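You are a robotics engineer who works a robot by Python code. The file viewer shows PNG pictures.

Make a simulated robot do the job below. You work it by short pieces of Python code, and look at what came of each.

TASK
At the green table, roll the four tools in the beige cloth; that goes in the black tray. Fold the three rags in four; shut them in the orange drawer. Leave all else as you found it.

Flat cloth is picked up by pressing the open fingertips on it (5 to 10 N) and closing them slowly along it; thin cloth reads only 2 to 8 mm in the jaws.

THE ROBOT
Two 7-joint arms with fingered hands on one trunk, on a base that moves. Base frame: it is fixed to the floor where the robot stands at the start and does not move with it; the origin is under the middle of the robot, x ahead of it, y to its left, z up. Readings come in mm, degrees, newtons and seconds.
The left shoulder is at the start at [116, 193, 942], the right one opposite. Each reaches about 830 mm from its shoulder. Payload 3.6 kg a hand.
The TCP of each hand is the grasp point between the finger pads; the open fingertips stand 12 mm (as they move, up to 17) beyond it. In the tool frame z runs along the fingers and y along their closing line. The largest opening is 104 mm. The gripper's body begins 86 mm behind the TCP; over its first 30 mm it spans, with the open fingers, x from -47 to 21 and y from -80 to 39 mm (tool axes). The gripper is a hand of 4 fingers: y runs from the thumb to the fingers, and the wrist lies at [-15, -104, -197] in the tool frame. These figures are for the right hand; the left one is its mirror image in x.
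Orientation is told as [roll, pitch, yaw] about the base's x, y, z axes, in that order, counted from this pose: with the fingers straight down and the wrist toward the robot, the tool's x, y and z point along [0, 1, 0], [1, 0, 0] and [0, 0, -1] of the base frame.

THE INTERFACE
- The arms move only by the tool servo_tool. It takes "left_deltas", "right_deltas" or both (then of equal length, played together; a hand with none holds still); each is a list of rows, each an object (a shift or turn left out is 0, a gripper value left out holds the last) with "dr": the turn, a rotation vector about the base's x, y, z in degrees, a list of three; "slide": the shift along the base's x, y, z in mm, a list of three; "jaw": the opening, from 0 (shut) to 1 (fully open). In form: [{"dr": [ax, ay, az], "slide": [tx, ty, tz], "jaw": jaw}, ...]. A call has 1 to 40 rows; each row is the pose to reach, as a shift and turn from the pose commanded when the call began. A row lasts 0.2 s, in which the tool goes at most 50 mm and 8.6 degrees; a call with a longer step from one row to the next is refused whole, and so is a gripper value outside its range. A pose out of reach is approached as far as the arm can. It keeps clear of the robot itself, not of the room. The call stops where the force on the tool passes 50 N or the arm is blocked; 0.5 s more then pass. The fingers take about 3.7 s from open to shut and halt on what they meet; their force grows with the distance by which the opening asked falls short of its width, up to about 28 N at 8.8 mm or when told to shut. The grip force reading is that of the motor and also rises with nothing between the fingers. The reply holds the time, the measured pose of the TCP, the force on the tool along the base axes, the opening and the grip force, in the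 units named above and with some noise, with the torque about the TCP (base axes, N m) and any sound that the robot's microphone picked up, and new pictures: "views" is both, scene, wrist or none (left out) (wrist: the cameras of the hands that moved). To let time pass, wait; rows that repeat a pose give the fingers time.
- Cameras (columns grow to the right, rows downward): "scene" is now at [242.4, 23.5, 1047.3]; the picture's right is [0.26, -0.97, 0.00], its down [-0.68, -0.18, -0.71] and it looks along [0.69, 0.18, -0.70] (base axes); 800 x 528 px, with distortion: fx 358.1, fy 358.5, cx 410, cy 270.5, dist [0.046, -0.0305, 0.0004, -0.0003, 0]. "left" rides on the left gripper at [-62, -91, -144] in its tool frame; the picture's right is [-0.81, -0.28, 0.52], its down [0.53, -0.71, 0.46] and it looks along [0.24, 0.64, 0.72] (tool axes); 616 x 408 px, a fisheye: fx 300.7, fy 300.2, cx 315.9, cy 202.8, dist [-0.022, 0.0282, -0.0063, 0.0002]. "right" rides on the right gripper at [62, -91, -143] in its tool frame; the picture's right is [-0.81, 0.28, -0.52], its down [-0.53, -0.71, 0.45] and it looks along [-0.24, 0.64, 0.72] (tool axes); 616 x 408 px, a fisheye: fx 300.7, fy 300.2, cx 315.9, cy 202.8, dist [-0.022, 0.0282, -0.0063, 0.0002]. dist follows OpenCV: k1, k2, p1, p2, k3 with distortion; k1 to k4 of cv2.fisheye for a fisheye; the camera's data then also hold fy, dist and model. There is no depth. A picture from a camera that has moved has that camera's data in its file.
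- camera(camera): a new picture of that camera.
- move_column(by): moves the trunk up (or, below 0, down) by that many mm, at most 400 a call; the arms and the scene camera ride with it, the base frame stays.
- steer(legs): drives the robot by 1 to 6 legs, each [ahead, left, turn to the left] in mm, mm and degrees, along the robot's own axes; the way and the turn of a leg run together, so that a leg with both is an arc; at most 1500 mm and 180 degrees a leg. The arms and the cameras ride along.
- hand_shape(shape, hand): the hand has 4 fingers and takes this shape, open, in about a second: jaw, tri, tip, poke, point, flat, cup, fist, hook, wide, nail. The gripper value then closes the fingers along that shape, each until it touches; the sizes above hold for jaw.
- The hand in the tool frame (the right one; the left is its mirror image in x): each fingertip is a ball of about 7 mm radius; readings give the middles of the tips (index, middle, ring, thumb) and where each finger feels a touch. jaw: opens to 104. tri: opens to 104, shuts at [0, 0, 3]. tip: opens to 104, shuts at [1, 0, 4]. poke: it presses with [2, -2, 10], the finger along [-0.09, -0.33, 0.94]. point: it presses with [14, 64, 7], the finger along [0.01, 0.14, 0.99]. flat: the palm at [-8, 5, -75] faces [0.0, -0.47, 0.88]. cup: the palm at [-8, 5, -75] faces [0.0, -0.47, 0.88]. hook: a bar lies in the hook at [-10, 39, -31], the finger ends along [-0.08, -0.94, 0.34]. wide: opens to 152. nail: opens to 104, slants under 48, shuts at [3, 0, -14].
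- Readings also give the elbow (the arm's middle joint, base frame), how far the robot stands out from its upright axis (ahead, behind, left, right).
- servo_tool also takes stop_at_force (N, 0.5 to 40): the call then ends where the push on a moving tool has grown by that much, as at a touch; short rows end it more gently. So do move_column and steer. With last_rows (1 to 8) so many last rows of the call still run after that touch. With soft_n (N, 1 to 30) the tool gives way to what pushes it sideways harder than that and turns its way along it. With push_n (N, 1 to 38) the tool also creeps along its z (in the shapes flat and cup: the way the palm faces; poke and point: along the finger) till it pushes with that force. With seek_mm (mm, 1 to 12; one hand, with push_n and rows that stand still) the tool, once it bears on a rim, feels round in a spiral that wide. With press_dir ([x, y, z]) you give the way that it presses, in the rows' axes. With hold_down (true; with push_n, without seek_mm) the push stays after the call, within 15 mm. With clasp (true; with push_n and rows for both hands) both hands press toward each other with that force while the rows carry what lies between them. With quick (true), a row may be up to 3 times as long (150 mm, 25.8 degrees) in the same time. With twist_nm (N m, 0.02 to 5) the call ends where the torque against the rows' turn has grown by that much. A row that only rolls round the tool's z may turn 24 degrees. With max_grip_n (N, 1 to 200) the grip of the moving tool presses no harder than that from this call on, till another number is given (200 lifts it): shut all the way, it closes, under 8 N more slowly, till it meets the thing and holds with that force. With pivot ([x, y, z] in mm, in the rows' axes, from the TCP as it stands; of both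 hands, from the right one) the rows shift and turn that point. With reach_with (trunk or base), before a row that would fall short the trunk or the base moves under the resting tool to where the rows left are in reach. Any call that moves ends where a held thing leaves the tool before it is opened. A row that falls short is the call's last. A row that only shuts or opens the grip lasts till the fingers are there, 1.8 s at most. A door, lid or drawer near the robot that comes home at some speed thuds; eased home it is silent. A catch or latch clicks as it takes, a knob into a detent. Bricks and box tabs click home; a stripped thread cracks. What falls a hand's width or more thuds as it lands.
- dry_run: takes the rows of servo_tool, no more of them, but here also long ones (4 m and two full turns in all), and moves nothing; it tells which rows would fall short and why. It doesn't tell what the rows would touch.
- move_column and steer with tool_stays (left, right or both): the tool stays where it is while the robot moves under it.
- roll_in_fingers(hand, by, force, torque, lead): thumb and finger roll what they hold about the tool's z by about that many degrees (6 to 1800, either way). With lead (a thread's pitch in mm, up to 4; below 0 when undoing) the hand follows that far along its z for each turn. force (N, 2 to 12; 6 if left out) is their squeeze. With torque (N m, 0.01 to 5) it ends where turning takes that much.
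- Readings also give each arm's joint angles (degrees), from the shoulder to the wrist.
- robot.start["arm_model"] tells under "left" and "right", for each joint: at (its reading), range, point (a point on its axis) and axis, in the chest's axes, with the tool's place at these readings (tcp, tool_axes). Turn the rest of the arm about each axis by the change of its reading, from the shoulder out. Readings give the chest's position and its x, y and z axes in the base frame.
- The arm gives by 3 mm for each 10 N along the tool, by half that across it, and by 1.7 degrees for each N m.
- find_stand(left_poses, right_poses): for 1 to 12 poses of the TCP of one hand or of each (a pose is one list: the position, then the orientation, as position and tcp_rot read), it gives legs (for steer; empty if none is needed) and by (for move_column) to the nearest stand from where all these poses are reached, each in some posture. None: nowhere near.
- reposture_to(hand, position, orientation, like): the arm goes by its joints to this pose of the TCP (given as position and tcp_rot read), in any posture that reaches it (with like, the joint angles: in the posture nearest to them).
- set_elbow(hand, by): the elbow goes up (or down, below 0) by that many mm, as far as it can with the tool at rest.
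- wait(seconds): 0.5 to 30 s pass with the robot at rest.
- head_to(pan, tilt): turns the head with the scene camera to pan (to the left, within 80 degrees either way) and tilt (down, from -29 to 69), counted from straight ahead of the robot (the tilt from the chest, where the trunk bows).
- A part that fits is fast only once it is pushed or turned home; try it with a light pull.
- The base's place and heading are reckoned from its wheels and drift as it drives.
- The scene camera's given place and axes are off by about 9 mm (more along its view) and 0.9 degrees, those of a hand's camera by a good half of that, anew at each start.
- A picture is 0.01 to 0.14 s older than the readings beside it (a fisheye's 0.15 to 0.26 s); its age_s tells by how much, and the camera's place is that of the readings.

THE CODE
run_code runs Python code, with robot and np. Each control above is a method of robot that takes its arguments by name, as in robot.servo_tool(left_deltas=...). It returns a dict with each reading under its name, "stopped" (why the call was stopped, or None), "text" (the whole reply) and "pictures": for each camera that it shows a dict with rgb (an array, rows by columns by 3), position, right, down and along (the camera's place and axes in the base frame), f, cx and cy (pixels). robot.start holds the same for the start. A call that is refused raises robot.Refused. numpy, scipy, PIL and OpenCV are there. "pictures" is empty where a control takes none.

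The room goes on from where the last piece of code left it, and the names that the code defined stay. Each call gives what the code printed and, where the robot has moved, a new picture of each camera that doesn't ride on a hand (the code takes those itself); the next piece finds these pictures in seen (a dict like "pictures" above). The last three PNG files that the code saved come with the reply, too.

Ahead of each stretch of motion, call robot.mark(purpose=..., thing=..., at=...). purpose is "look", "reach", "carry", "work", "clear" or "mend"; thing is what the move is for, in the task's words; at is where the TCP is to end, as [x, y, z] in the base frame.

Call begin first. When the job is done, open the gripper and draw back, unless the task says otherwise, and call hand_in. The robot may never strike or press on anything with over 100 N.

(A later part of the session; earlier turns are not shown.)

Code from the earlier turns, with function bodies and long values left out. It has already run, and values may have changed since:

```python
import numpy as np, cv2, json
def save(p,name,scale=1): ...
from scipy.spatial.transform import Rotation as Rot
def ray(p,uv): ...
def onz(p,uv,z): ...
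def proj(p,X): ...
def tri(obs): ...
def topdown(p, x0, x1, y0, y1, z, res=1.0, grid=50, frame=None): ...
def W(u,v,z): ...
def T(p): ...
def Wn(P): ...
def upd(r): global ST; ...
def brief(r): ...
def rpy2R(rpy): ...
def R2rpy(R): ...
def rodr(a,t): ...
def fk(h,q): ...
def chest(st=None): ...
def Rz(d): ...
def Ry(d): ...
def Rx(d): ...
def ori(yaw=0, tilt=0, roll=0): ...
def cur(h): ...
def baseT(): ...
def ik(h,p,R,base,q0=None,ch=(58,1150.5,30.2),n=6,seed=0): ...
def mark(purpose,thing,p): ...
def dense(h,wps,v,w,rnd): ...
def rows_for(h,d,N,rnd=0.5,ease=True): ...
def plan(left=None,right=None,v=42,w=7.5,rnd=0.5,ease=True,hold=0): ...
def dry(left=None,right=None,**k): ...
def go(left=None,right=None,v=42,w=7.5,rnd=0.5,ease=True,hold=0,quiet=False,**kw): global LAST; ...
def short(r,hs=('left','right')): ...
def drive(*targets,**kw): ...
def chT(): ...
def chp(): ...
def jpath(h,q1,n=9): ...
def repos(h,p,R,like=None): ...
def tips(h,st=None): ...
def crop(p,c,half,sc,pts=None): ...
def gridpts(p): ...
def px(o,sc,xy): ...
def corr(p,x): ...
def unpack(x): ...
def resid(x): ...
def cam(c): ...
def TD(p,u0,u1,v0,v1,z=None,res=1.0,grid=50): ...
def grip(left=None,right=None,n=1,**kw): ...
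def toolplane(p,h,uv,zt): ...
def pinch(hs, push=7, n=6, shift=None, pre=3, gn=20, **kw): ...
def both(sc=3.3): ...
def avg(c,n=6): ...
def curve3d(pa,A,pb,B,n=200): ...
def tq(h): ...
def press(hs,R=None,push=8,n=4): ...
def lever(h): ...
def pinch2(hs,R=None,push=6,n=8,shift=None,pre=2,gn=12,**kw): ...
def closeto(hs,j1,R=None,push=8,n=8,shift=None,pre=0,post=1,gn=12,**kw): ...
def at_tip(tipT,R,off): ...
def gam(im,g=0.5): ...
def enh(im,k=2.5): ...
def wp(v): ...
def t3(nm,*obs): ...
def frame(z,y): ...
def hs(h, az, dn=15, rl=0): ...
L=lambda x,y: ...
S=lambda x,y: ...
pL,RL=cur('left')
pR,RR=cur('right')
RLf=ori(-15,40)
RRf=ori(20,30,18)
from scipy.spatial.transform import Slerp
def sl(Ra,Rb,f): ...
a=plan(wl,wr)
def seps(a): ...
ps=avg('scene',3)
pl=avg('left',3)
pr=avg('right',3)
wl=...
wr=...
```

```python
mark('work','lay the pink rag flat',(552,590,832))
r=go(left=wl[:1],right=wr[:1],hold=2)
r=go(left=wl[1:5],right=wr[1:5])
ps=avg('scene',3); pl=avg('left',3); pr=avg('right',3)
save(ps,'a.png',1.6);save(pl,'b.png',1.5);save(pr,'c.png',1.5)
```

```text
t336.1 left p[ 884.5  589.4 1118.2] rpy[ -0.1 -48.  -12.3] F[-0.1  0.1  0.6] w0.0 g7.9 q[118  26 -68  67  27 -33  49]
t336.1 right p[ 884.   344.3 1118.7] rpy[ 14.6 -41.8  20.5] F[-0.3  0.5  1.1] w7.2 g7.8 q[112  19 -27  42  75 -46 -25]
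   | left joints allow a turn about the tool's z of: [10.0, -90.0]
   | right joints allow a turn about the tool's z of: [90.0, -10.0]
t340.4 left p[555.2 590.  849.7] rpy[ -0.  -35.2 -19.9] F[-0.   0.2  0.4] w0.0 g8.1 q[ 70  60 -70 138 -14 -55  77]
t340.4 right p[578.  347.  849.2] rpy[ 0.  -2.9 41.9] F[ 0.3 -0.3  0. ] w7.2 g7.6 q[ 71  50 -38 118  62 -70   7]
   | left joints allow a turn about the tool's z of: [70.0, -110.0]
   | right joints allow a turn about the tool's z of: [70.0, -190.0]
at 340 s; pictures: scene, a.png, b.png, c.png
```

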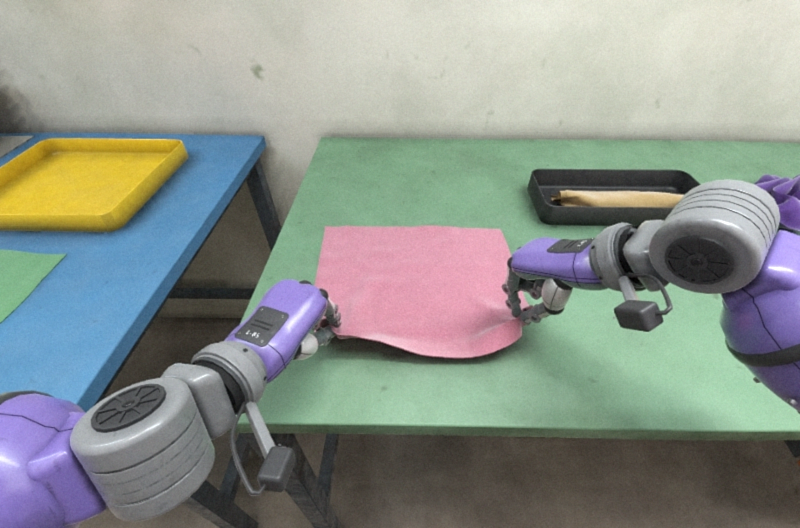

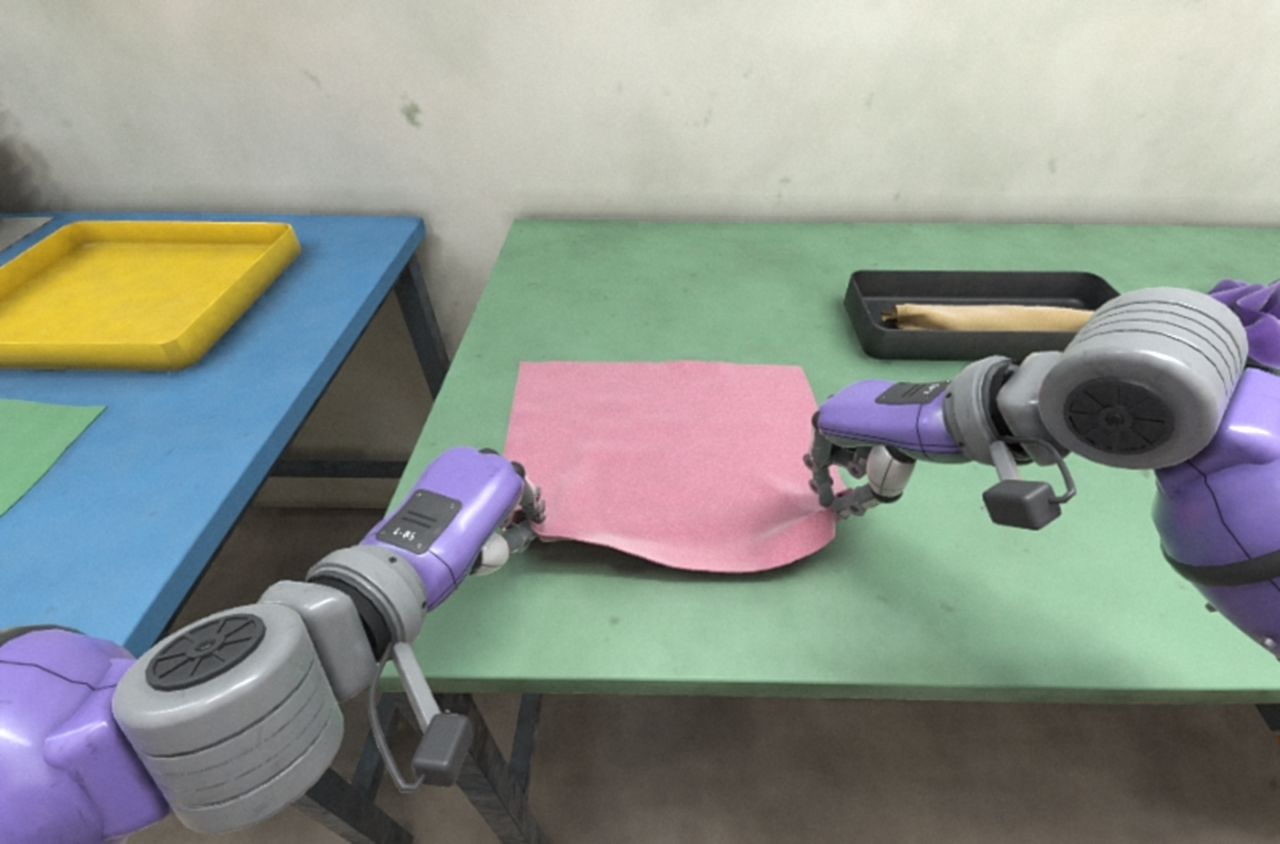

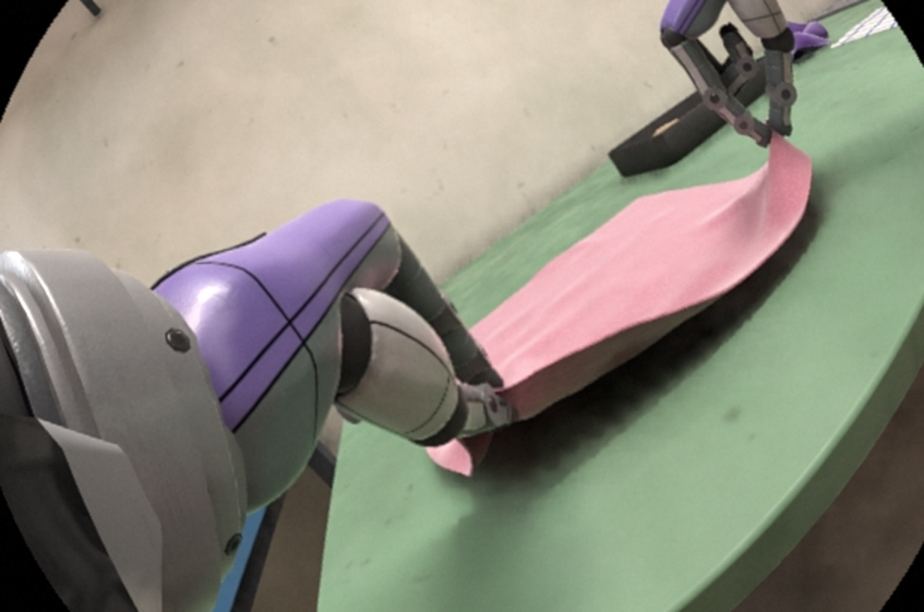

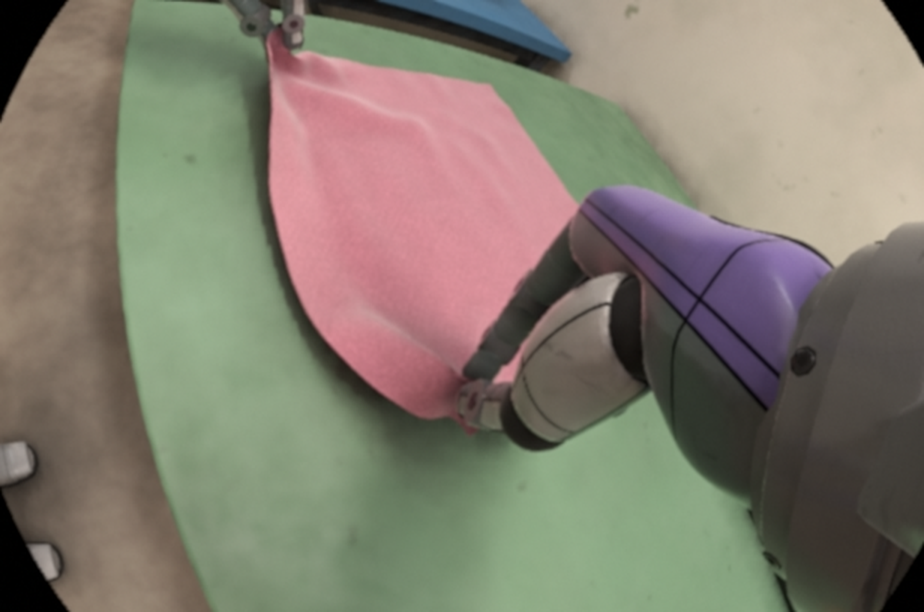

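```python
RAf=ori(42,0)
r=go(left=[((543,592,830),ori(-20,33),None,10)],right=[((566,345,818),RAf,None,10)])
press(['right'],R={'right':RAf},push=4,n=3)
d=Rz(42)@np.array([-1.,0,0])
r=closeto(['right'],0.46,R={'right':RAf},push=4,n=8,post=1,gn=8,shift={'right':d*24})
ps=avg('scene',3); pl=avg('left',3); pr=avg('right',3)
save(crop(ps,(420,300),(140,90),4)[0],'a.png');save(pl,'b.png',1.5);save(pr,'c.png',1.5)
```

```text
t341.8 left p[542.9 592.  829.4] rpy[  0.1 -32.6 -19.9] F[-0.1  0.6  0.8] w0.0 g7.8 q[ 68  60 -71 137 -15 -56  77]
t341.8 right p[566.1 345.9 818.3] rpy[ 0.2  0.  41.8] F[ 0.1 -0.   0.1] w7.2 g7.4 q[ 68  50 -40 117  59 -70   7]
   | left joints allow a turn about the tool's z of: [70.0, -120.0]
   | right joints allow a turn about the tool's z of: [70.0, -190.0]
t342.9 right p[566.  346.  813.9] rpy[-0.1 -0.4 42.4] F[ 0.1 -0.   0.1] w7.2 g8.4 q[ 68  50 -40 117  59 -69   6]
   | right joints allow a turn about the tool's z of: [70.0, -190.0]
right lever (array([281.7,  82.6]), array([-0.1,  0. , -0.1]))
t345.1 right p[547.8 329.6 813.4] rpy[-0.1  0.3 41.9] F[-0.1  0.1 -0.5] w47.9 g0.0 q[ 65  55 -38 121  60 -68   7]
   | right joints allow a turn about the tool's z of: [70.0, -190.0]
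right tips [[0.3, 29.7, 4.2], [-7.4, -4.0, -47.6], [-24.7, -6.3, -55.4], [-0.3, -32.1, 1.9]] lever (array([  2.3, -43.8]), array([0.1, 0. , 0.5]))
at 345 s; pictures: scene, a.png, b.png, c.png
```

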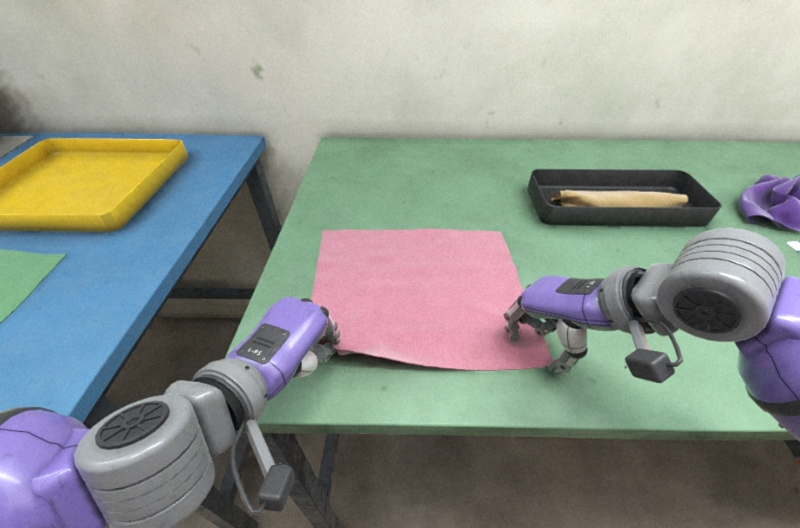

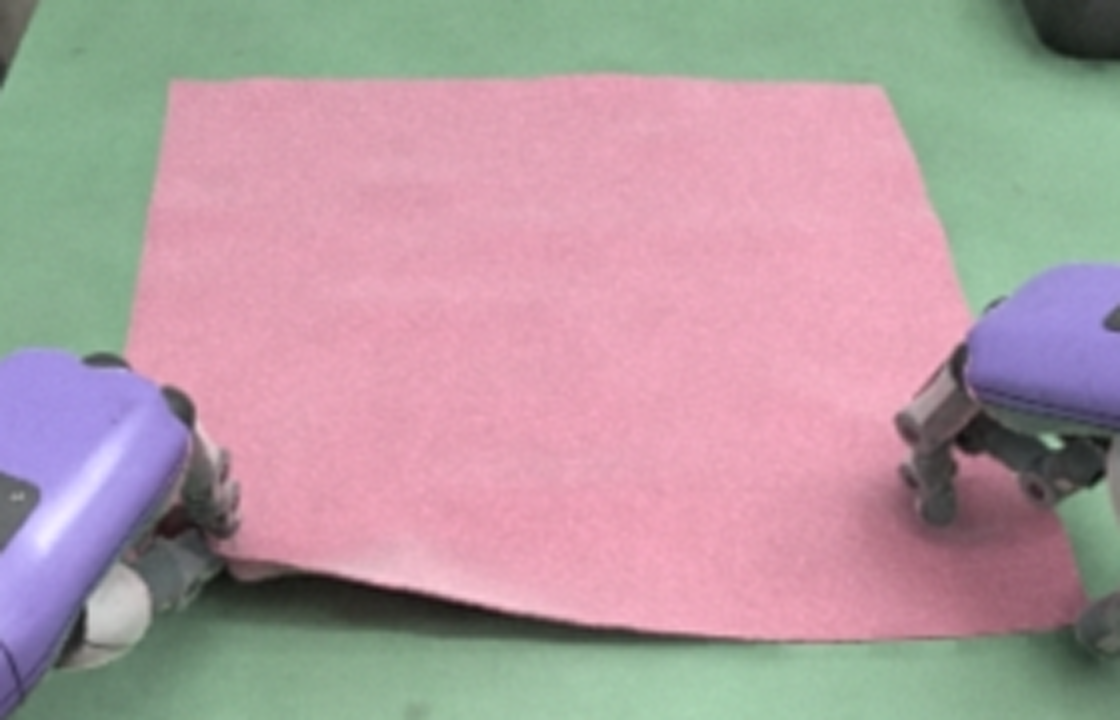

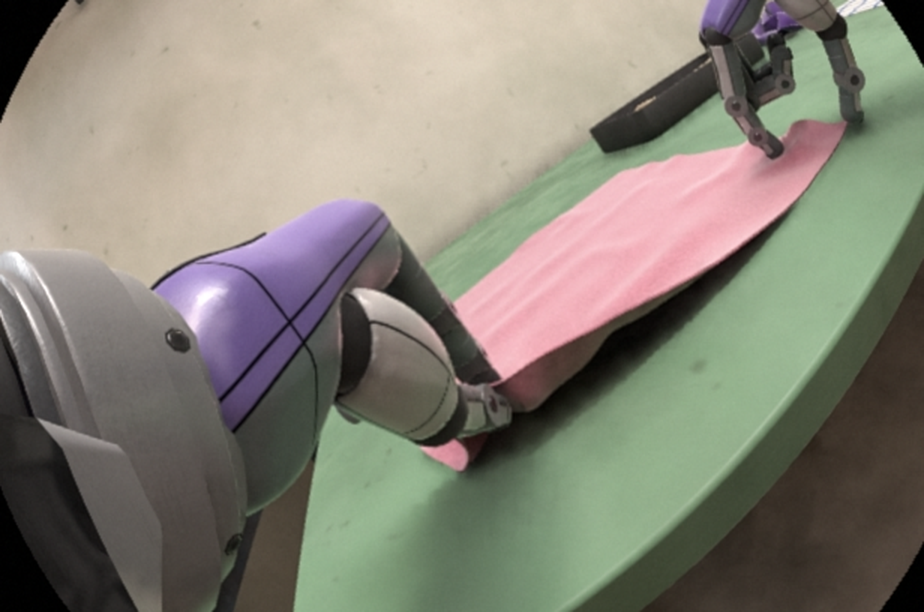

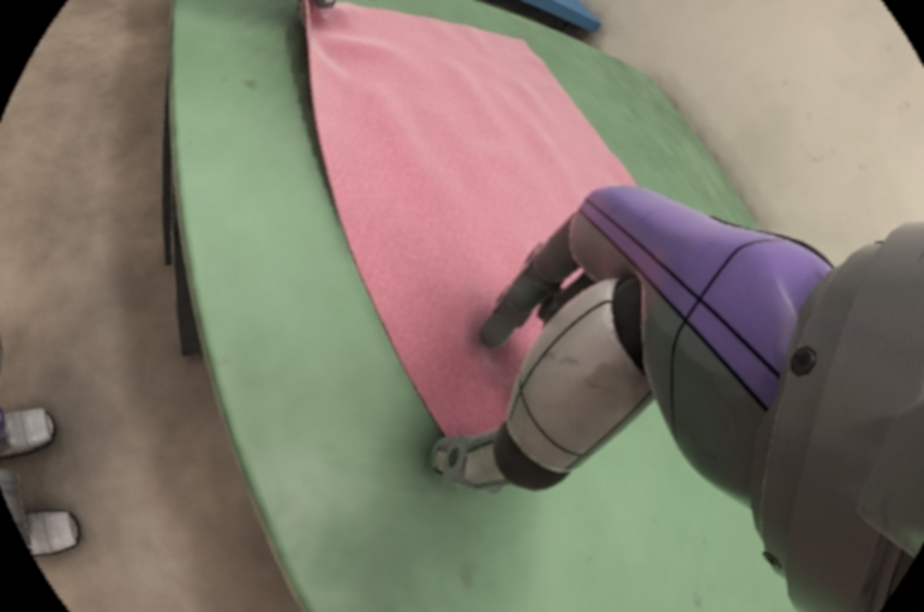

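```python
save(TD(ps,480,880,270,680,res=0.5),'a.png')
ch=chp()
for bu in (120,170,220):
  b=(bu,465,0)
  for h,u_,yw in (('right',573,90),('left',783,-90)):
    for z,tl,dv in ((815,0,0),(1000,0,0),(830,30,100),(830,-30,100),(830,30,-100),(830,-30,-100)):
        q,e,m,el=ik(h,(u_,465+dv,z),ori(yw,tl),b,ch=ch,n=1); print(bu,h,z,tl,dv,q.round(),round(e,1),round(m),el.round())
```

```text
120 right 815 0 0 [ 97.  36. -74. 105.  87. -62. -28.] 0.0 39 [442. 111. 995.]
120 right 1000 0 0 [120.  35. -69. 105. 105. -74. -20.] 0.0 39 [ 467.  115. 1102.]
120 right 830 30 100 [ 82.  30. -65.  99. 100. -42. -49.] 0.0 45 [421. 140. 930.]
120 right 830 -30 100 [118.   1. -94.  80.  88. -78. -11.] 0.0 24 [ 508.  296. 1080.]
120 right 830 30 -100 [ 63.  49. -37. 100. 117. -65. -70.] 0.0 44 [329.  49. 929.]
120 right 830 -30 -100 [119.  36. -95. 106.  87. -78. -20.] 0.0 37 [ 465.  113. 1084.]
120 left 815 0 0 [112.  -3. -75.  11. 109. -74. -83.] 8.1 9 [ 503.  613. 1057.]
120 left 1000 0 0 [129.  -3. -69.  11. 106. -89. -73.] 8.1 9 [ 503.  614. 1152.]
120 left 830 30 100 [105.  14. -63.  11. -49.  85.  77.] 17.3 9 [ 496.  706. 1027.]
120 left 830 -30 100 [117.  -4. -89.  12.  94. -82. -75.] 6.2 10 [ 505.  607. 1078.]
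120 left 830 30 -100 [106.  -5. -68.  11. 133. -67. -96.] 18.4 9 [ 495.  605. 1026.]
120 left 830 -30 -100 [116. -21. -75.  11.  77. -73. -59.] 47.9 2 [ 476.  518. 1079.]
170 right 815 0 0 [ 95.  40. -75. 117.  81. -61. -19.] 0.0 27 [478.  94. 991.]
170 right 1000 0 0 [119.  38. -68. 117. 104. -72. -11.] 0.0 27 [ 508.   99. 1101.]
170 right 830 30 100 [ 80.  34. -69. 111.  92. -37. -39.] 0.0 33 [456. 119. 930.]
170 right 830 -30 100 [119.   3. -96.  92.  86. -77.  -0.] 0.0 26 [ 559.  287. 1083.]
170 right 830 30 -100 [ 53.  54. -31. 111. 116. -61. -67.] 0.0 33 [339.  29. 930.]
170 right 830 -30 -100 [118.  39. -95. 118.  85. -78. -11.] 0.0 26 [ 505.   97. 1083.]
170 left 815 0 0 [104.  14. -69.  51.  98. -72. -61.] 0.0 37 [ 544.  707. 1018.]
170 left 1000 0 0 [125.  15. -72.  51. 109. -83. -52.] 0.0 32 [ 555.  709. 1125.]
170 left 830 30 100 [103.  29. -78.  42. -34.  74.  84.] 0.0 40 [ 518.  786. 1013.]
170 left 830 -30 100 [118.  15. -92.  53.  94. -81. -53.] 0.0 34 [ 554.  711. 1080.]
170 left 830 30 -100 [ 93.   4. -46.  41. 106. -67. -79.] 0.0 27 [529. 658. 968.]
170 left 830 -30 -100 [117. -23. -86.  11.  88. -78. -56.] 18.3 0 [ 521.  509. 1079.]
220 right 815 0 0 [ 92.  43. -76. 128.  75. -61. -11.] 0.0 16 [515.  82. 986.]
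220 right 1000 0 0 [119.  41. -67. 128. 103. -71.  -2.] 0.0 16 [ 551.   90. 1102.]
220 right 830 30 100 [ 79.  38. -73. 121.  80. -33. -27.] 0.0 23 [494. 103. 930.]
220 right 830 -30 100 [119.   3. -96. 102.  84. -77.  10.] 0.0 26 [ 609.  286. 1084.]
220 right 830 30 -100 [ 40.  57. -22. 122. 113. -59. -66.] 0.0 22 [347.  17. 930.]
220 right 830 -30 -100 [118.  41. -96. 129.  82. -78.  -2.] 0.0 15 [ 549.   88. 1082.]
220 left 815 0 0 [101.  23. -71.  73.  95. -68. -49.] 0.0 46 [ 577.  756. 1004.]
220 left 1000 0 0 [122.  23. -71.  73. 108. -79. -40.] 0.0 36 [ 594.  757. 1113.]
220 left 830 30 100 [ 98.  42. -76.  66. -37.  64.  90.] 0.0 51 [ 529.  843. 1005.]
220 left 830 -30 100 [119.  24. -93.  74.  93. -79. -40.] 0.0 36 [ 592.  758. 1083.]
220 left 830 30 -100 [ 85.  14. -51.  66. 104. -60. -67.] 0.0 37 [554. 709. 934.]
220 left 830 -30 -100 [117. -13. -90.  37.  90. -81. -40.] 0.0 10 [ 593.  560. 1075.]
at 345 s; pictures: a.png
```

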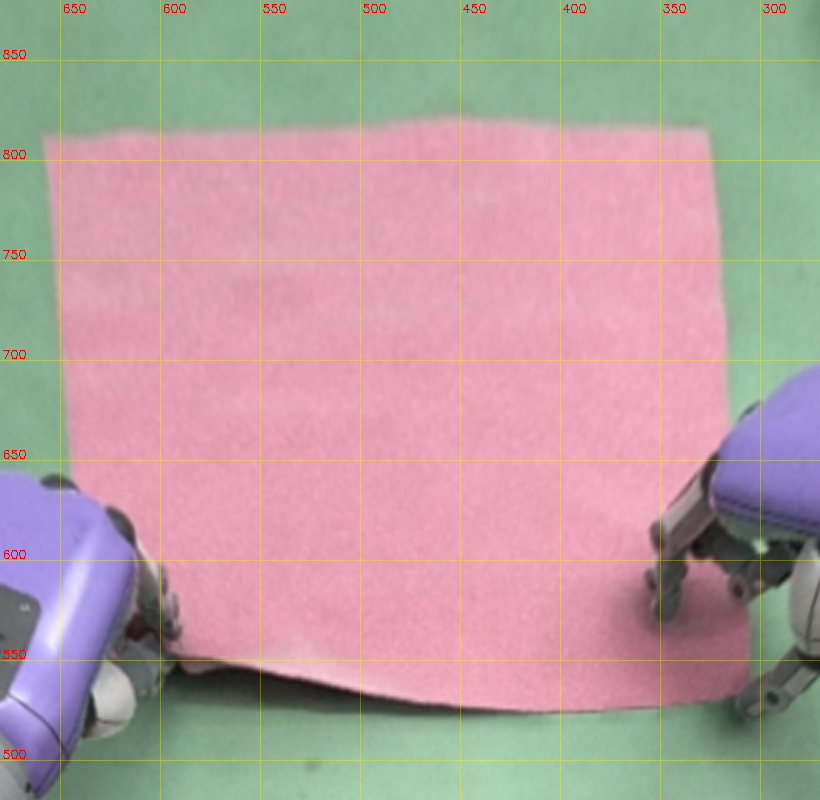

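```python
Rl=ori(-20,33)
r=go(left=[((529,616,829),Rl,None,9)])
mark('clear','pink rag',(500,630,860))
r=grip(left=0.2)
RP=ori(90,0); RM=ori(-90,0)
b=baseT()
wl=[((505,628,836),Rl,0.25,14),((510,625,900),ori(-35,25),0.4,30),((b[0]+572,b[1]+4,930),RM,0.48,35)]
wr=[((548,330,850),ori(42,0),None,14),((500,400,920),ori(65,0),0.48,30),((b[0]+366,b[1]-4,930),RP,0.48,30)]
r=dry(left=wl,right=wr)
```

```text
t346.5 left p[529.1 616.4 829.4] rpy[  0.2 -33.1 -20. ] F[0.2 0.2 0.6] w0.0 g7.8 q[ 65  66 -70 140 -18 -52  80]
   | left joints allow a turn about the tool's z of: [70.0, -120.0]
t347.8 left p[529.1 616.3 829.5] rpy[  0.2 -33.1 -20. ] F[0.2 0.5 0.6] w22.0 g0.2 q[ 65  66 -70 140 -18 -52  80]
   | left joints allow a turn about the tool's z of: [70.0, -120.0]
rows 14 left hand would fall short: row 3, 4, 5 (row 3: joint 4 at its end (1 is at the shoulder); short by 8.0 mm and 1.0 degrees; another posture of the arm reaches the last pose; with reach_with the robot looks for a place from which the rows are in reach)
left fingertips at the last pose, as now bent (base frame): [[436.0, 674.0, 926.0], [436.0, 696.0, 978.0], [451.0, 706.0, 985.0], [423.0, 708.0, 927.0]]
right fingertips at the last pose, as now bent (base frame): [[228.0, 640.0, 926.0], [248.0, 610.0, 978.0], [265.0, 613.0, 985.0], [250.0, 581.0, 928.0]]
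at 348 s; pictures: scene
```

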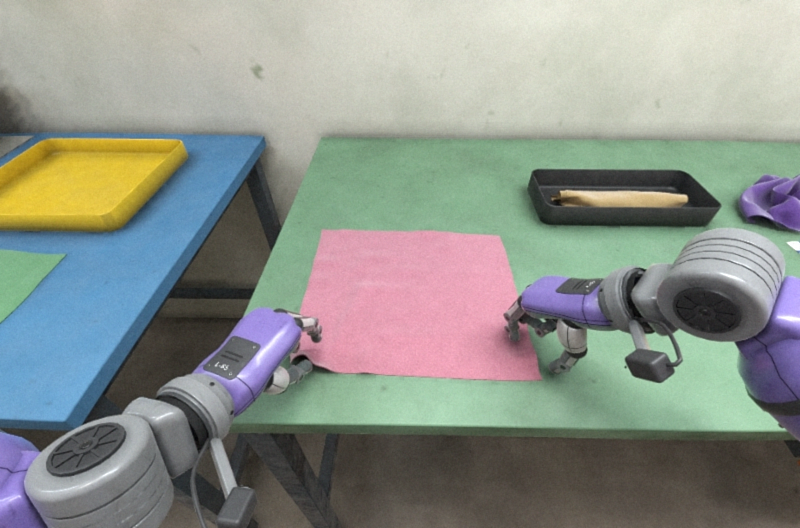

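```python
wl=[((508,632,836),ori(-32,28),0.25,14),((515,630,900),ori(-52,14),0.4,30),((b[0]+572,b[1]+4,930),RM,0.48,35)]
r=dry(left=wl,right=wr)
if 'short' not in r['text']:
    mark('reach','midline of the pink rag',(775,485,815))
    r=go(left=wl,right=wr)
    ps=cam('scene'); save(TD(ps,480,880,270,680,res=0.5),'a.png')
```

```text
rows 12 every row is in reach
left fingertips at the last pose, as now bent (base frame): [[436.0, 674.0, 926.0], [436.0, 696.0, 978.0], [451.0, 706.0, 985.0], [423.0, 708.0, 927.0]]
right fingertips at the last pose, as now bent (base frame): [[228.0, 640.0, 926.0], [248.0, 610.0, 978.0], [265.0, 613.0, 985.0], [250.0, 581.0, 928.0]]
t350.8 left p[643.8 495.6 929.9] rpy[  0.   -0.3 -90.1] F[-0.1 -0.1  0. ] w49.0 g0.0 q[118  25 -78  73 109 -71 -46]
t350.8 right p[437.9 488.3 929.9] rpy[ 0.1  0.  89.8] F[ 0.1 -0.1 -0.1] w49.0 g0.1 q[ 88  32 -46 128  84 -88  -7]
   | left joints allow a turn about the tool's z of: [50.0, -200.0]
   | right joints allow a turn about the tool's z of: [150.0, -180.0]
at 351 s; pictures: scene, a.png
```

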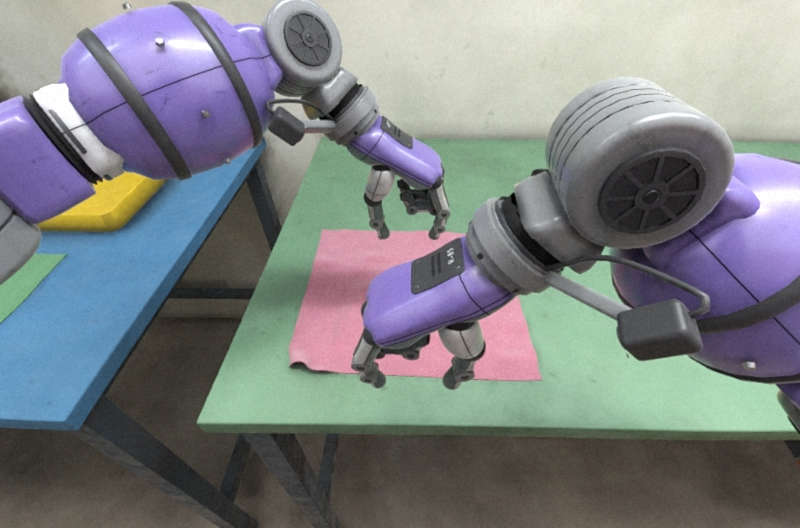

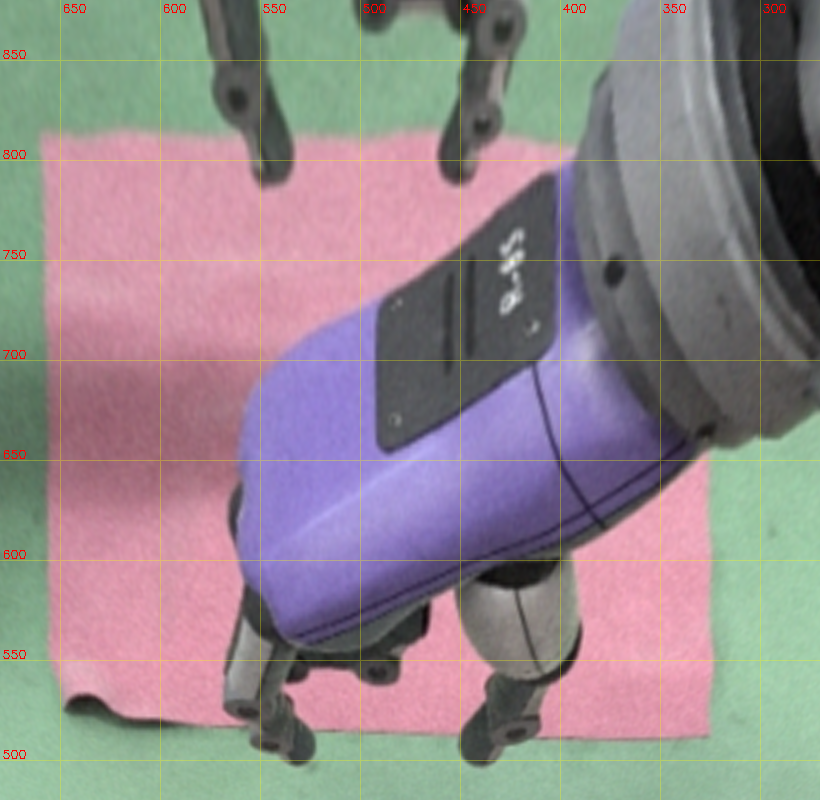

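```python
r=drive((195,491,0))
ps=avg('scene',3); pl=avg('left',3); pr=avg('right',3)
save(TD(ps,480,860,290,690,res=0.5),'a.png');save(TD(pl,480,860,290,690,res=0.5),'b.png');save(TD(pr,480,860,290,690,res=0.5),'c.png')
```

```text
base [188.97 494.01  -0.1 ]
t352.5 left p[765.  490.2 930. ] rpy[ -0.1  -0.3 -90.6] F[-0.1 -0.1  0.3] w49.0 g0.0 q[118  25 -78  72 109 -71 -46]
t352.5 right p[559.3 484.3 930.2] rpy[ 0.1  0.  89.3] F[ 0.1 -0.1 -0.4] w49.0 g0.1 q[ 88  32 -46 128  84 -88  -7]
at 352 s; pictures: scene, a.png, b.png, c.png
```

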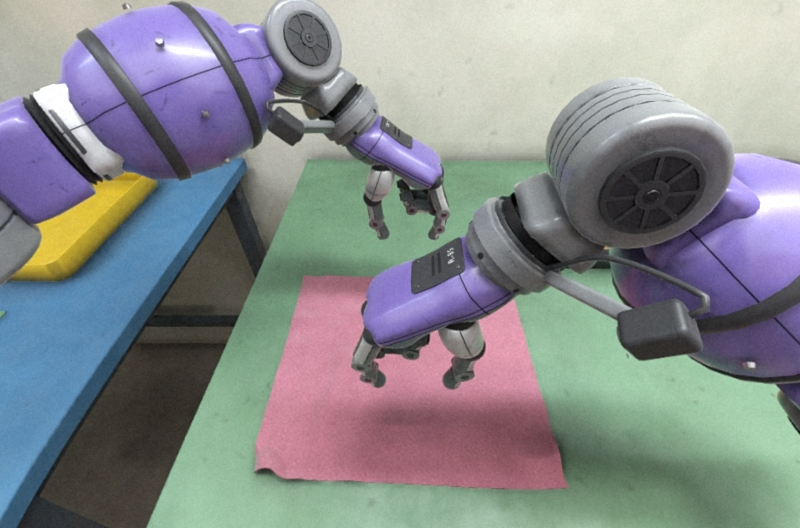

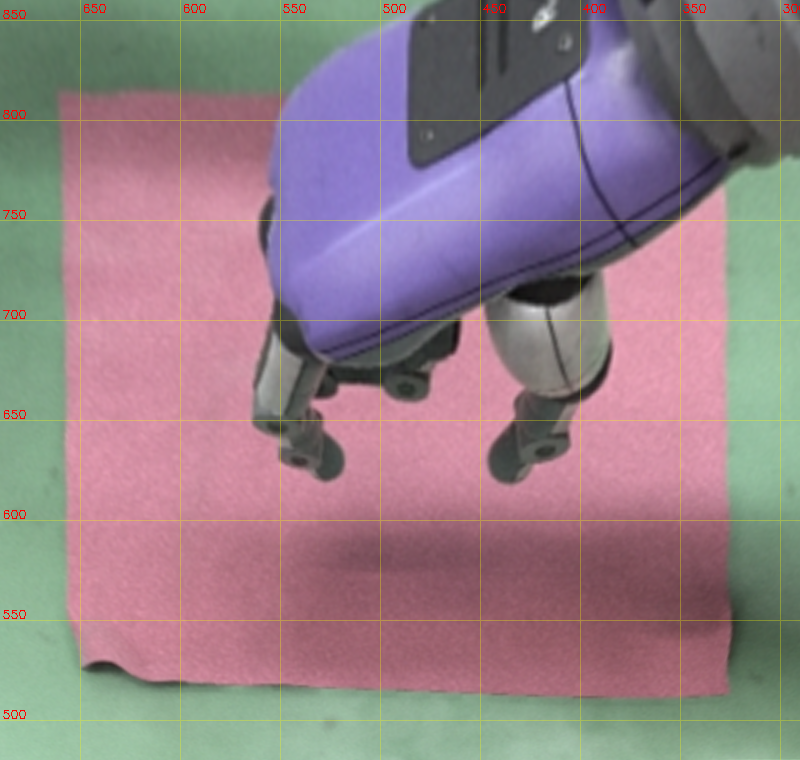

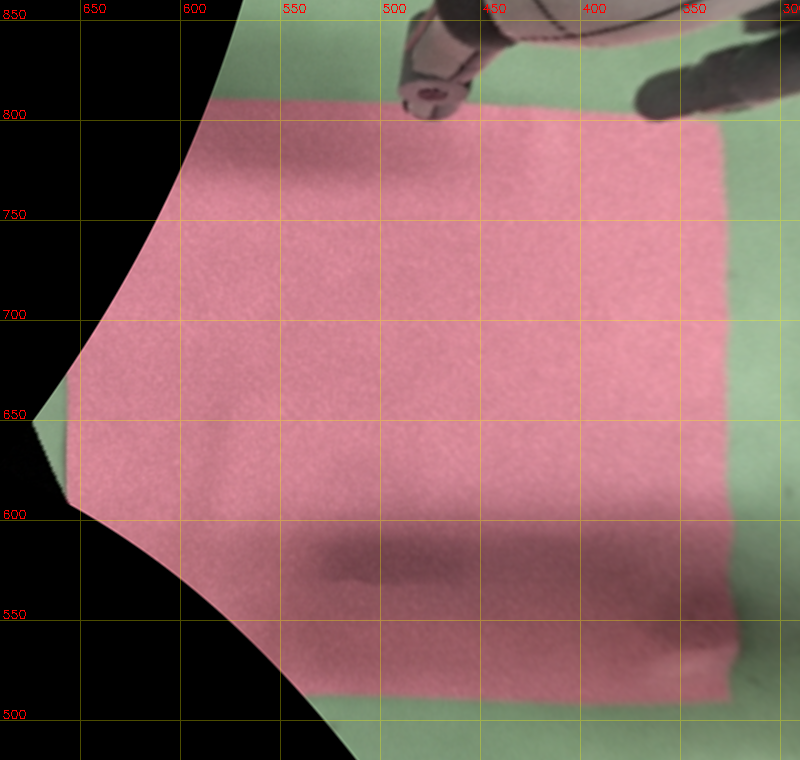

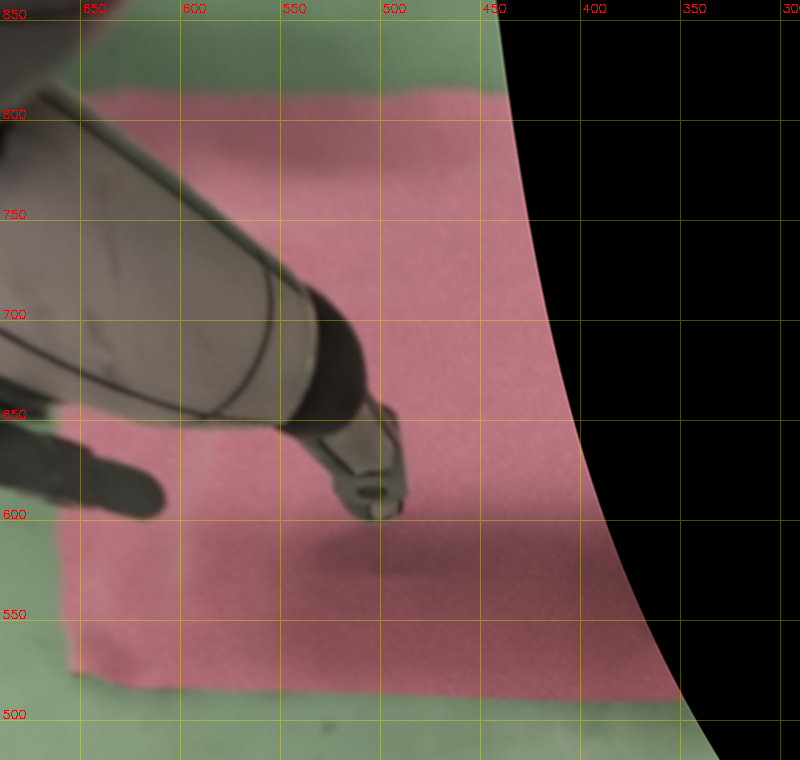

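```python
RP=ori(90,-0.3); RM=ori(-90,-0.3)
r=go(left=[((768,492,850),RM,None,30),((768,492,816),RM,None,14)],right=[((557,492,850),RP,None,30),((557,492,816),RP,None,14)])
press(['left','right'],R={'left':RM,'right':RP},push=6)
```

```text
t354.4 left p[768.8 491.7 815.4] rpy[ -0.1   0.2 -90.2] F[-0.  -0.1  0.3] w49.0 g0.1 q[108  23 -82  69 105 -63 -53]
t354.4 right p[557.6 492.  815.9] rpy[ 0.2  0.4 89.8] F[ 0.4 -0.1 -0.2] w49.0 g0.1 q[ 74  34 -54 125  70 -78 -17]
   | left joints allow a turn about the tool's z of: [40.0, -190.0]
   | right joints allow a turn about the tool's z of: [80.0, -190.0]
t355.7 left p[768.7 491.5 812.5] rpy[  0.1   0.1 -89.7] F[-0.7  0.2  6.7] w49.7 g0.1 q[107  23 -82  69 105 -62 -52]
t355.7 right p[557.6 492.3 813. ] rpy[-0.3 -0.1 90.2] F[-0.  -0.1  7.7] w47.5 g0.0 q[ 74  35 -54 125  70 -78 -18]
   | right_touch: [[3.0, 34.0, 12.7], -, -, -]
   | left joints allow a turn about the tool's z of: [40.0, -190.0]
   | right joints allow a turn about the tool's z of: [80.0, -190.0]
left lever (array([-0.8, 22.1]), array([-0.6, -0.3, -6.7]))
right lever (array([-3.6, -1.3]), array([-0. , -0.1, -7.7]))
at 356 s; pictures: scene
```

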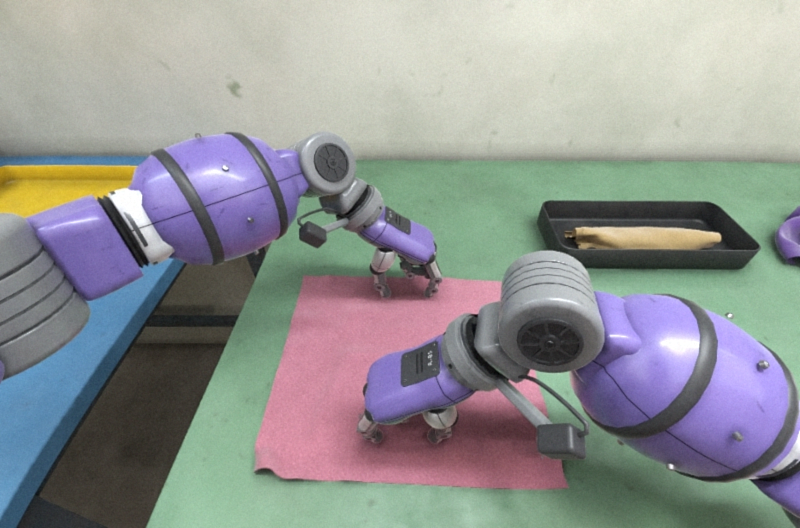

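```python
mark('work','fold the pink rag in half',(768,492,1010))
r=closeto(['left','right'],0.0,R={'left':ori(-90,0.6)},push=6,n=11,post=3,pre=1,gn=8)
pL=cur('left')[0];pR=cur('right')[0]
RP=ori(90,0); RM=ori(-90,0)
r=go(left=[(pL+[0,0,12],RM,None,5),(pL+[0,0,45],RM,None,12)],right=[(pR+[0,0,12],RP,None,5),(pR+[0,0,45],RP,None,12)],ease=False)
ps=cam('scene'); pl=cam('left'); pr=cam('right')
save(ps,'a.png',1.5);save(pl,'b.png',1.5);save(pr,'c.png',1.5)
```

```text
t361.3 left p[768.9 491.9 811.4] rpy[  0.   -0.3 -90. ] F[-0.2  0.5  5.4] w11.2 g7.8 q[107  23 -81  69 105 -62 -53]
t361.3 right p[557.5 492.5 811.2] rpy[-0.3  0.  90.2] F[ 0.4 -1.8  7.6] w13.0 g7.8 q[ 74  35 -54 125  70 -77 -18]
   | left_touch: [-, -, -, [-3.6, -10.2, 10.4]]
   | right_touch: [[4.3, 9.9, 11.8], -, -, -]
   | left joints allow a turn about the tool's z of: [40.0, -190.0]
   | right joints allow a turn about the tool's z of: [80.0, -190.0]
left tips [[-2.9, 7.8, 2.1], [8.0, -1.9, -58.4], [24.9, -4.1, -66.0], [0.2, -7.5, 1.2]] lever (array([ -2.6, -12. ]), array([-0.2, -0.5, -5.4]))
right tips [[1.3, 8.8, 2.3], [-7.9, -2.4, -57.8], [-25.1, -3.4, -65.6], [1.2, -8.1, 0.7]] lever (array([-0.1,  0.8]), array([-0.4, -1.8, -7.6]))
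t362.9 left p[768.2 491.9 853.2] rpy[  0.   -0.2 -90.1] F[-0.1 -0.1  0.1] w11.2 g7.9 q[110  24 -79  71 105 -66 -50]
t362.9 right p[557.1 492.  853.7] rpy[ 0.3  0.1 90.2] F[-0.2 -0.  -0.2] w12.6 g8.3 q[ 79  34 -52 127  75 -82 -14]
   | left joints allow a turn about the tool's z of: [40.0, -200.0]
   | right joints allow a turn about the tool's z of: [80.0, -190.0]
at 363 s; pictures: scene, a.png, b.png, c.png
```

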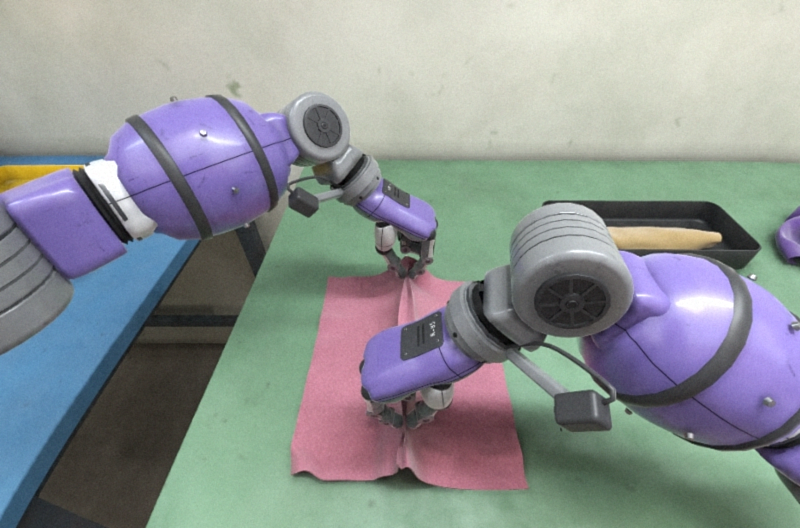

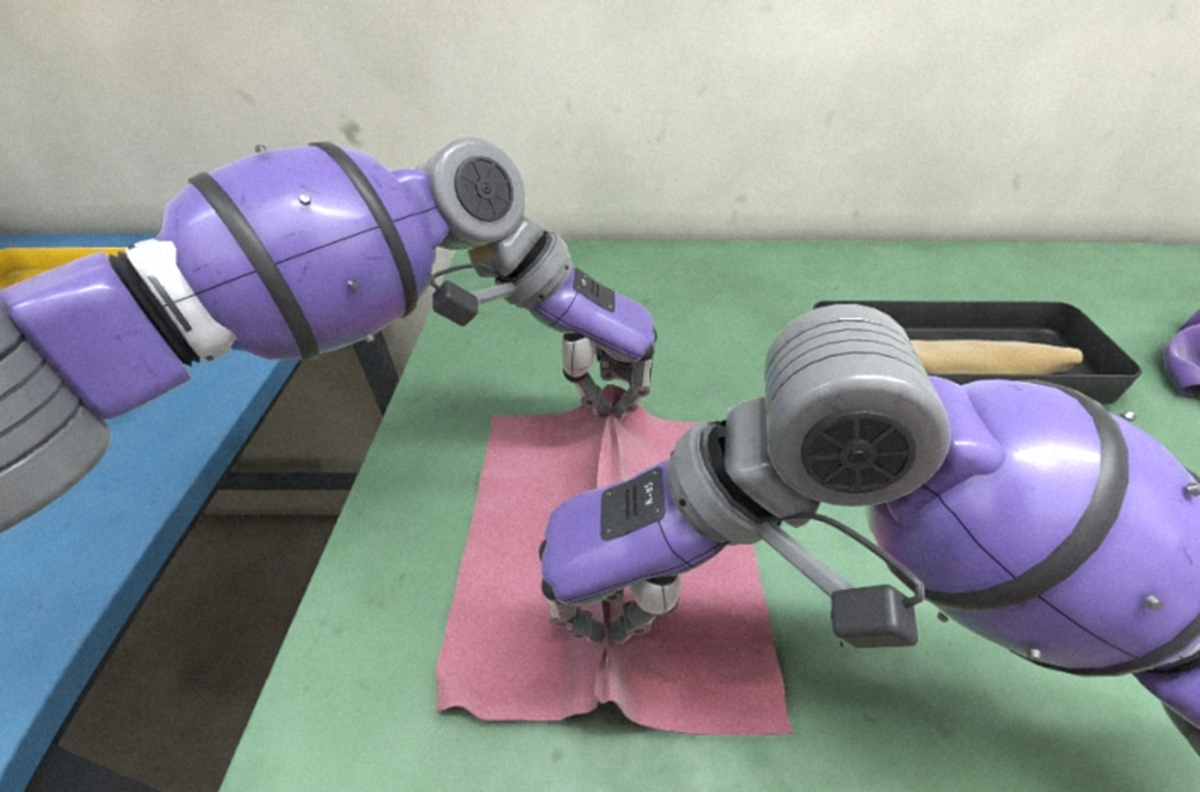

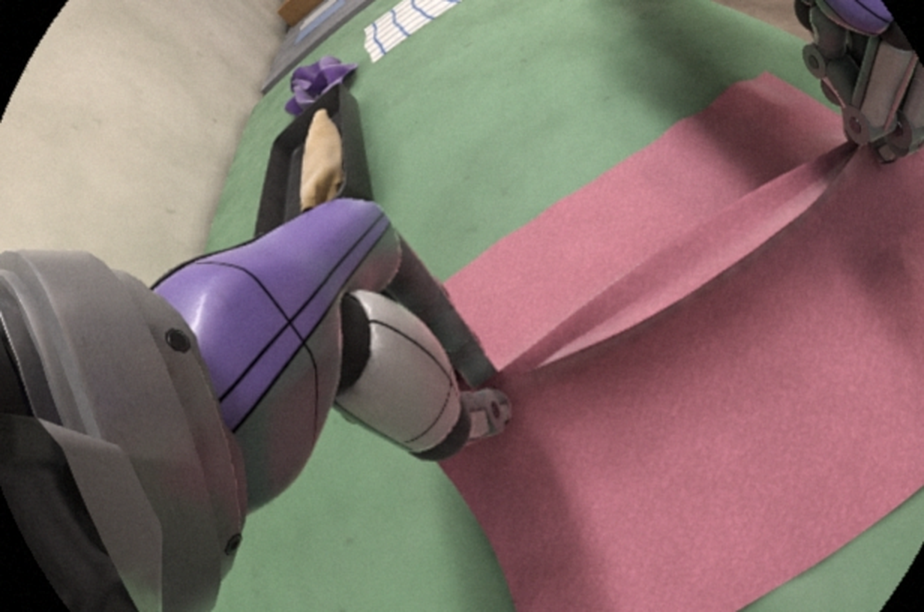

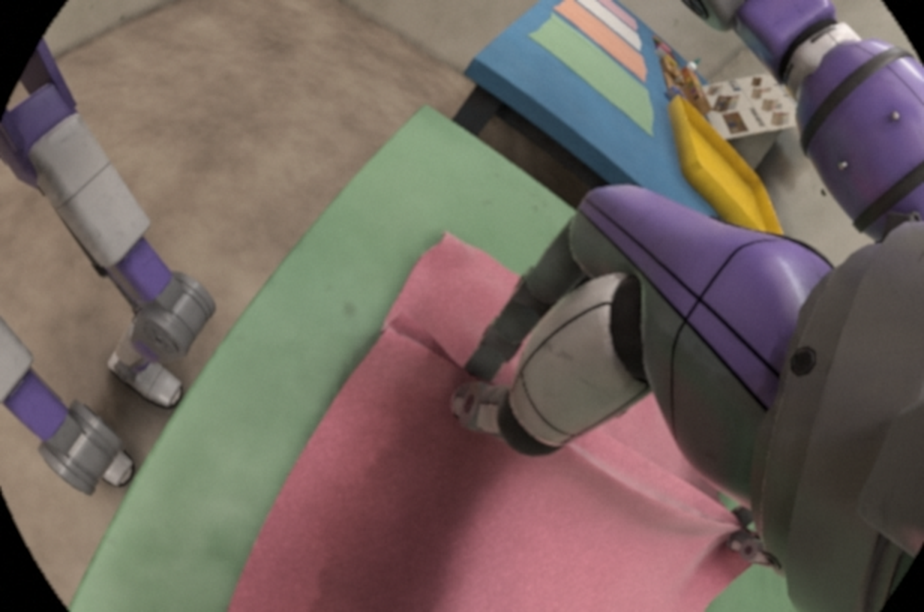

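```python
r=go(left=[((769,492,980),RM,None,28)],right=[((556,492,980),RP,None,28)],hold=1)
ps=cam('scene'); pl=cam('left'); pr=cam('right')
save(ps,'a.png',1.5);save(pl,'b.png',1.5);save(pr,'c.png',1.5)
```

```text
t364.6 left p[769.5 492.6 979.8] rpy[  0.    0.3 -90. ] F[-0.2 -0.2 -0.1] w10.8 g7.7 q[122  23 -75  70 110 -77 -44]
t364.6 right p[556.7 492.1 980.2] rpy[ 0.   0.  89.6] F[ 0.1 -0.3 -0.5] w12.2 g8.2 q[ 96  28 -44 126  90 -93  -2]
   | left joints allow a turn about the tool's z of: [40.0, -190.0]
   | right joints allow a turn about the tool's z of: [170.0, -180.0]
at 367 s; pictures: scene, a.png, b.png, c.png
```

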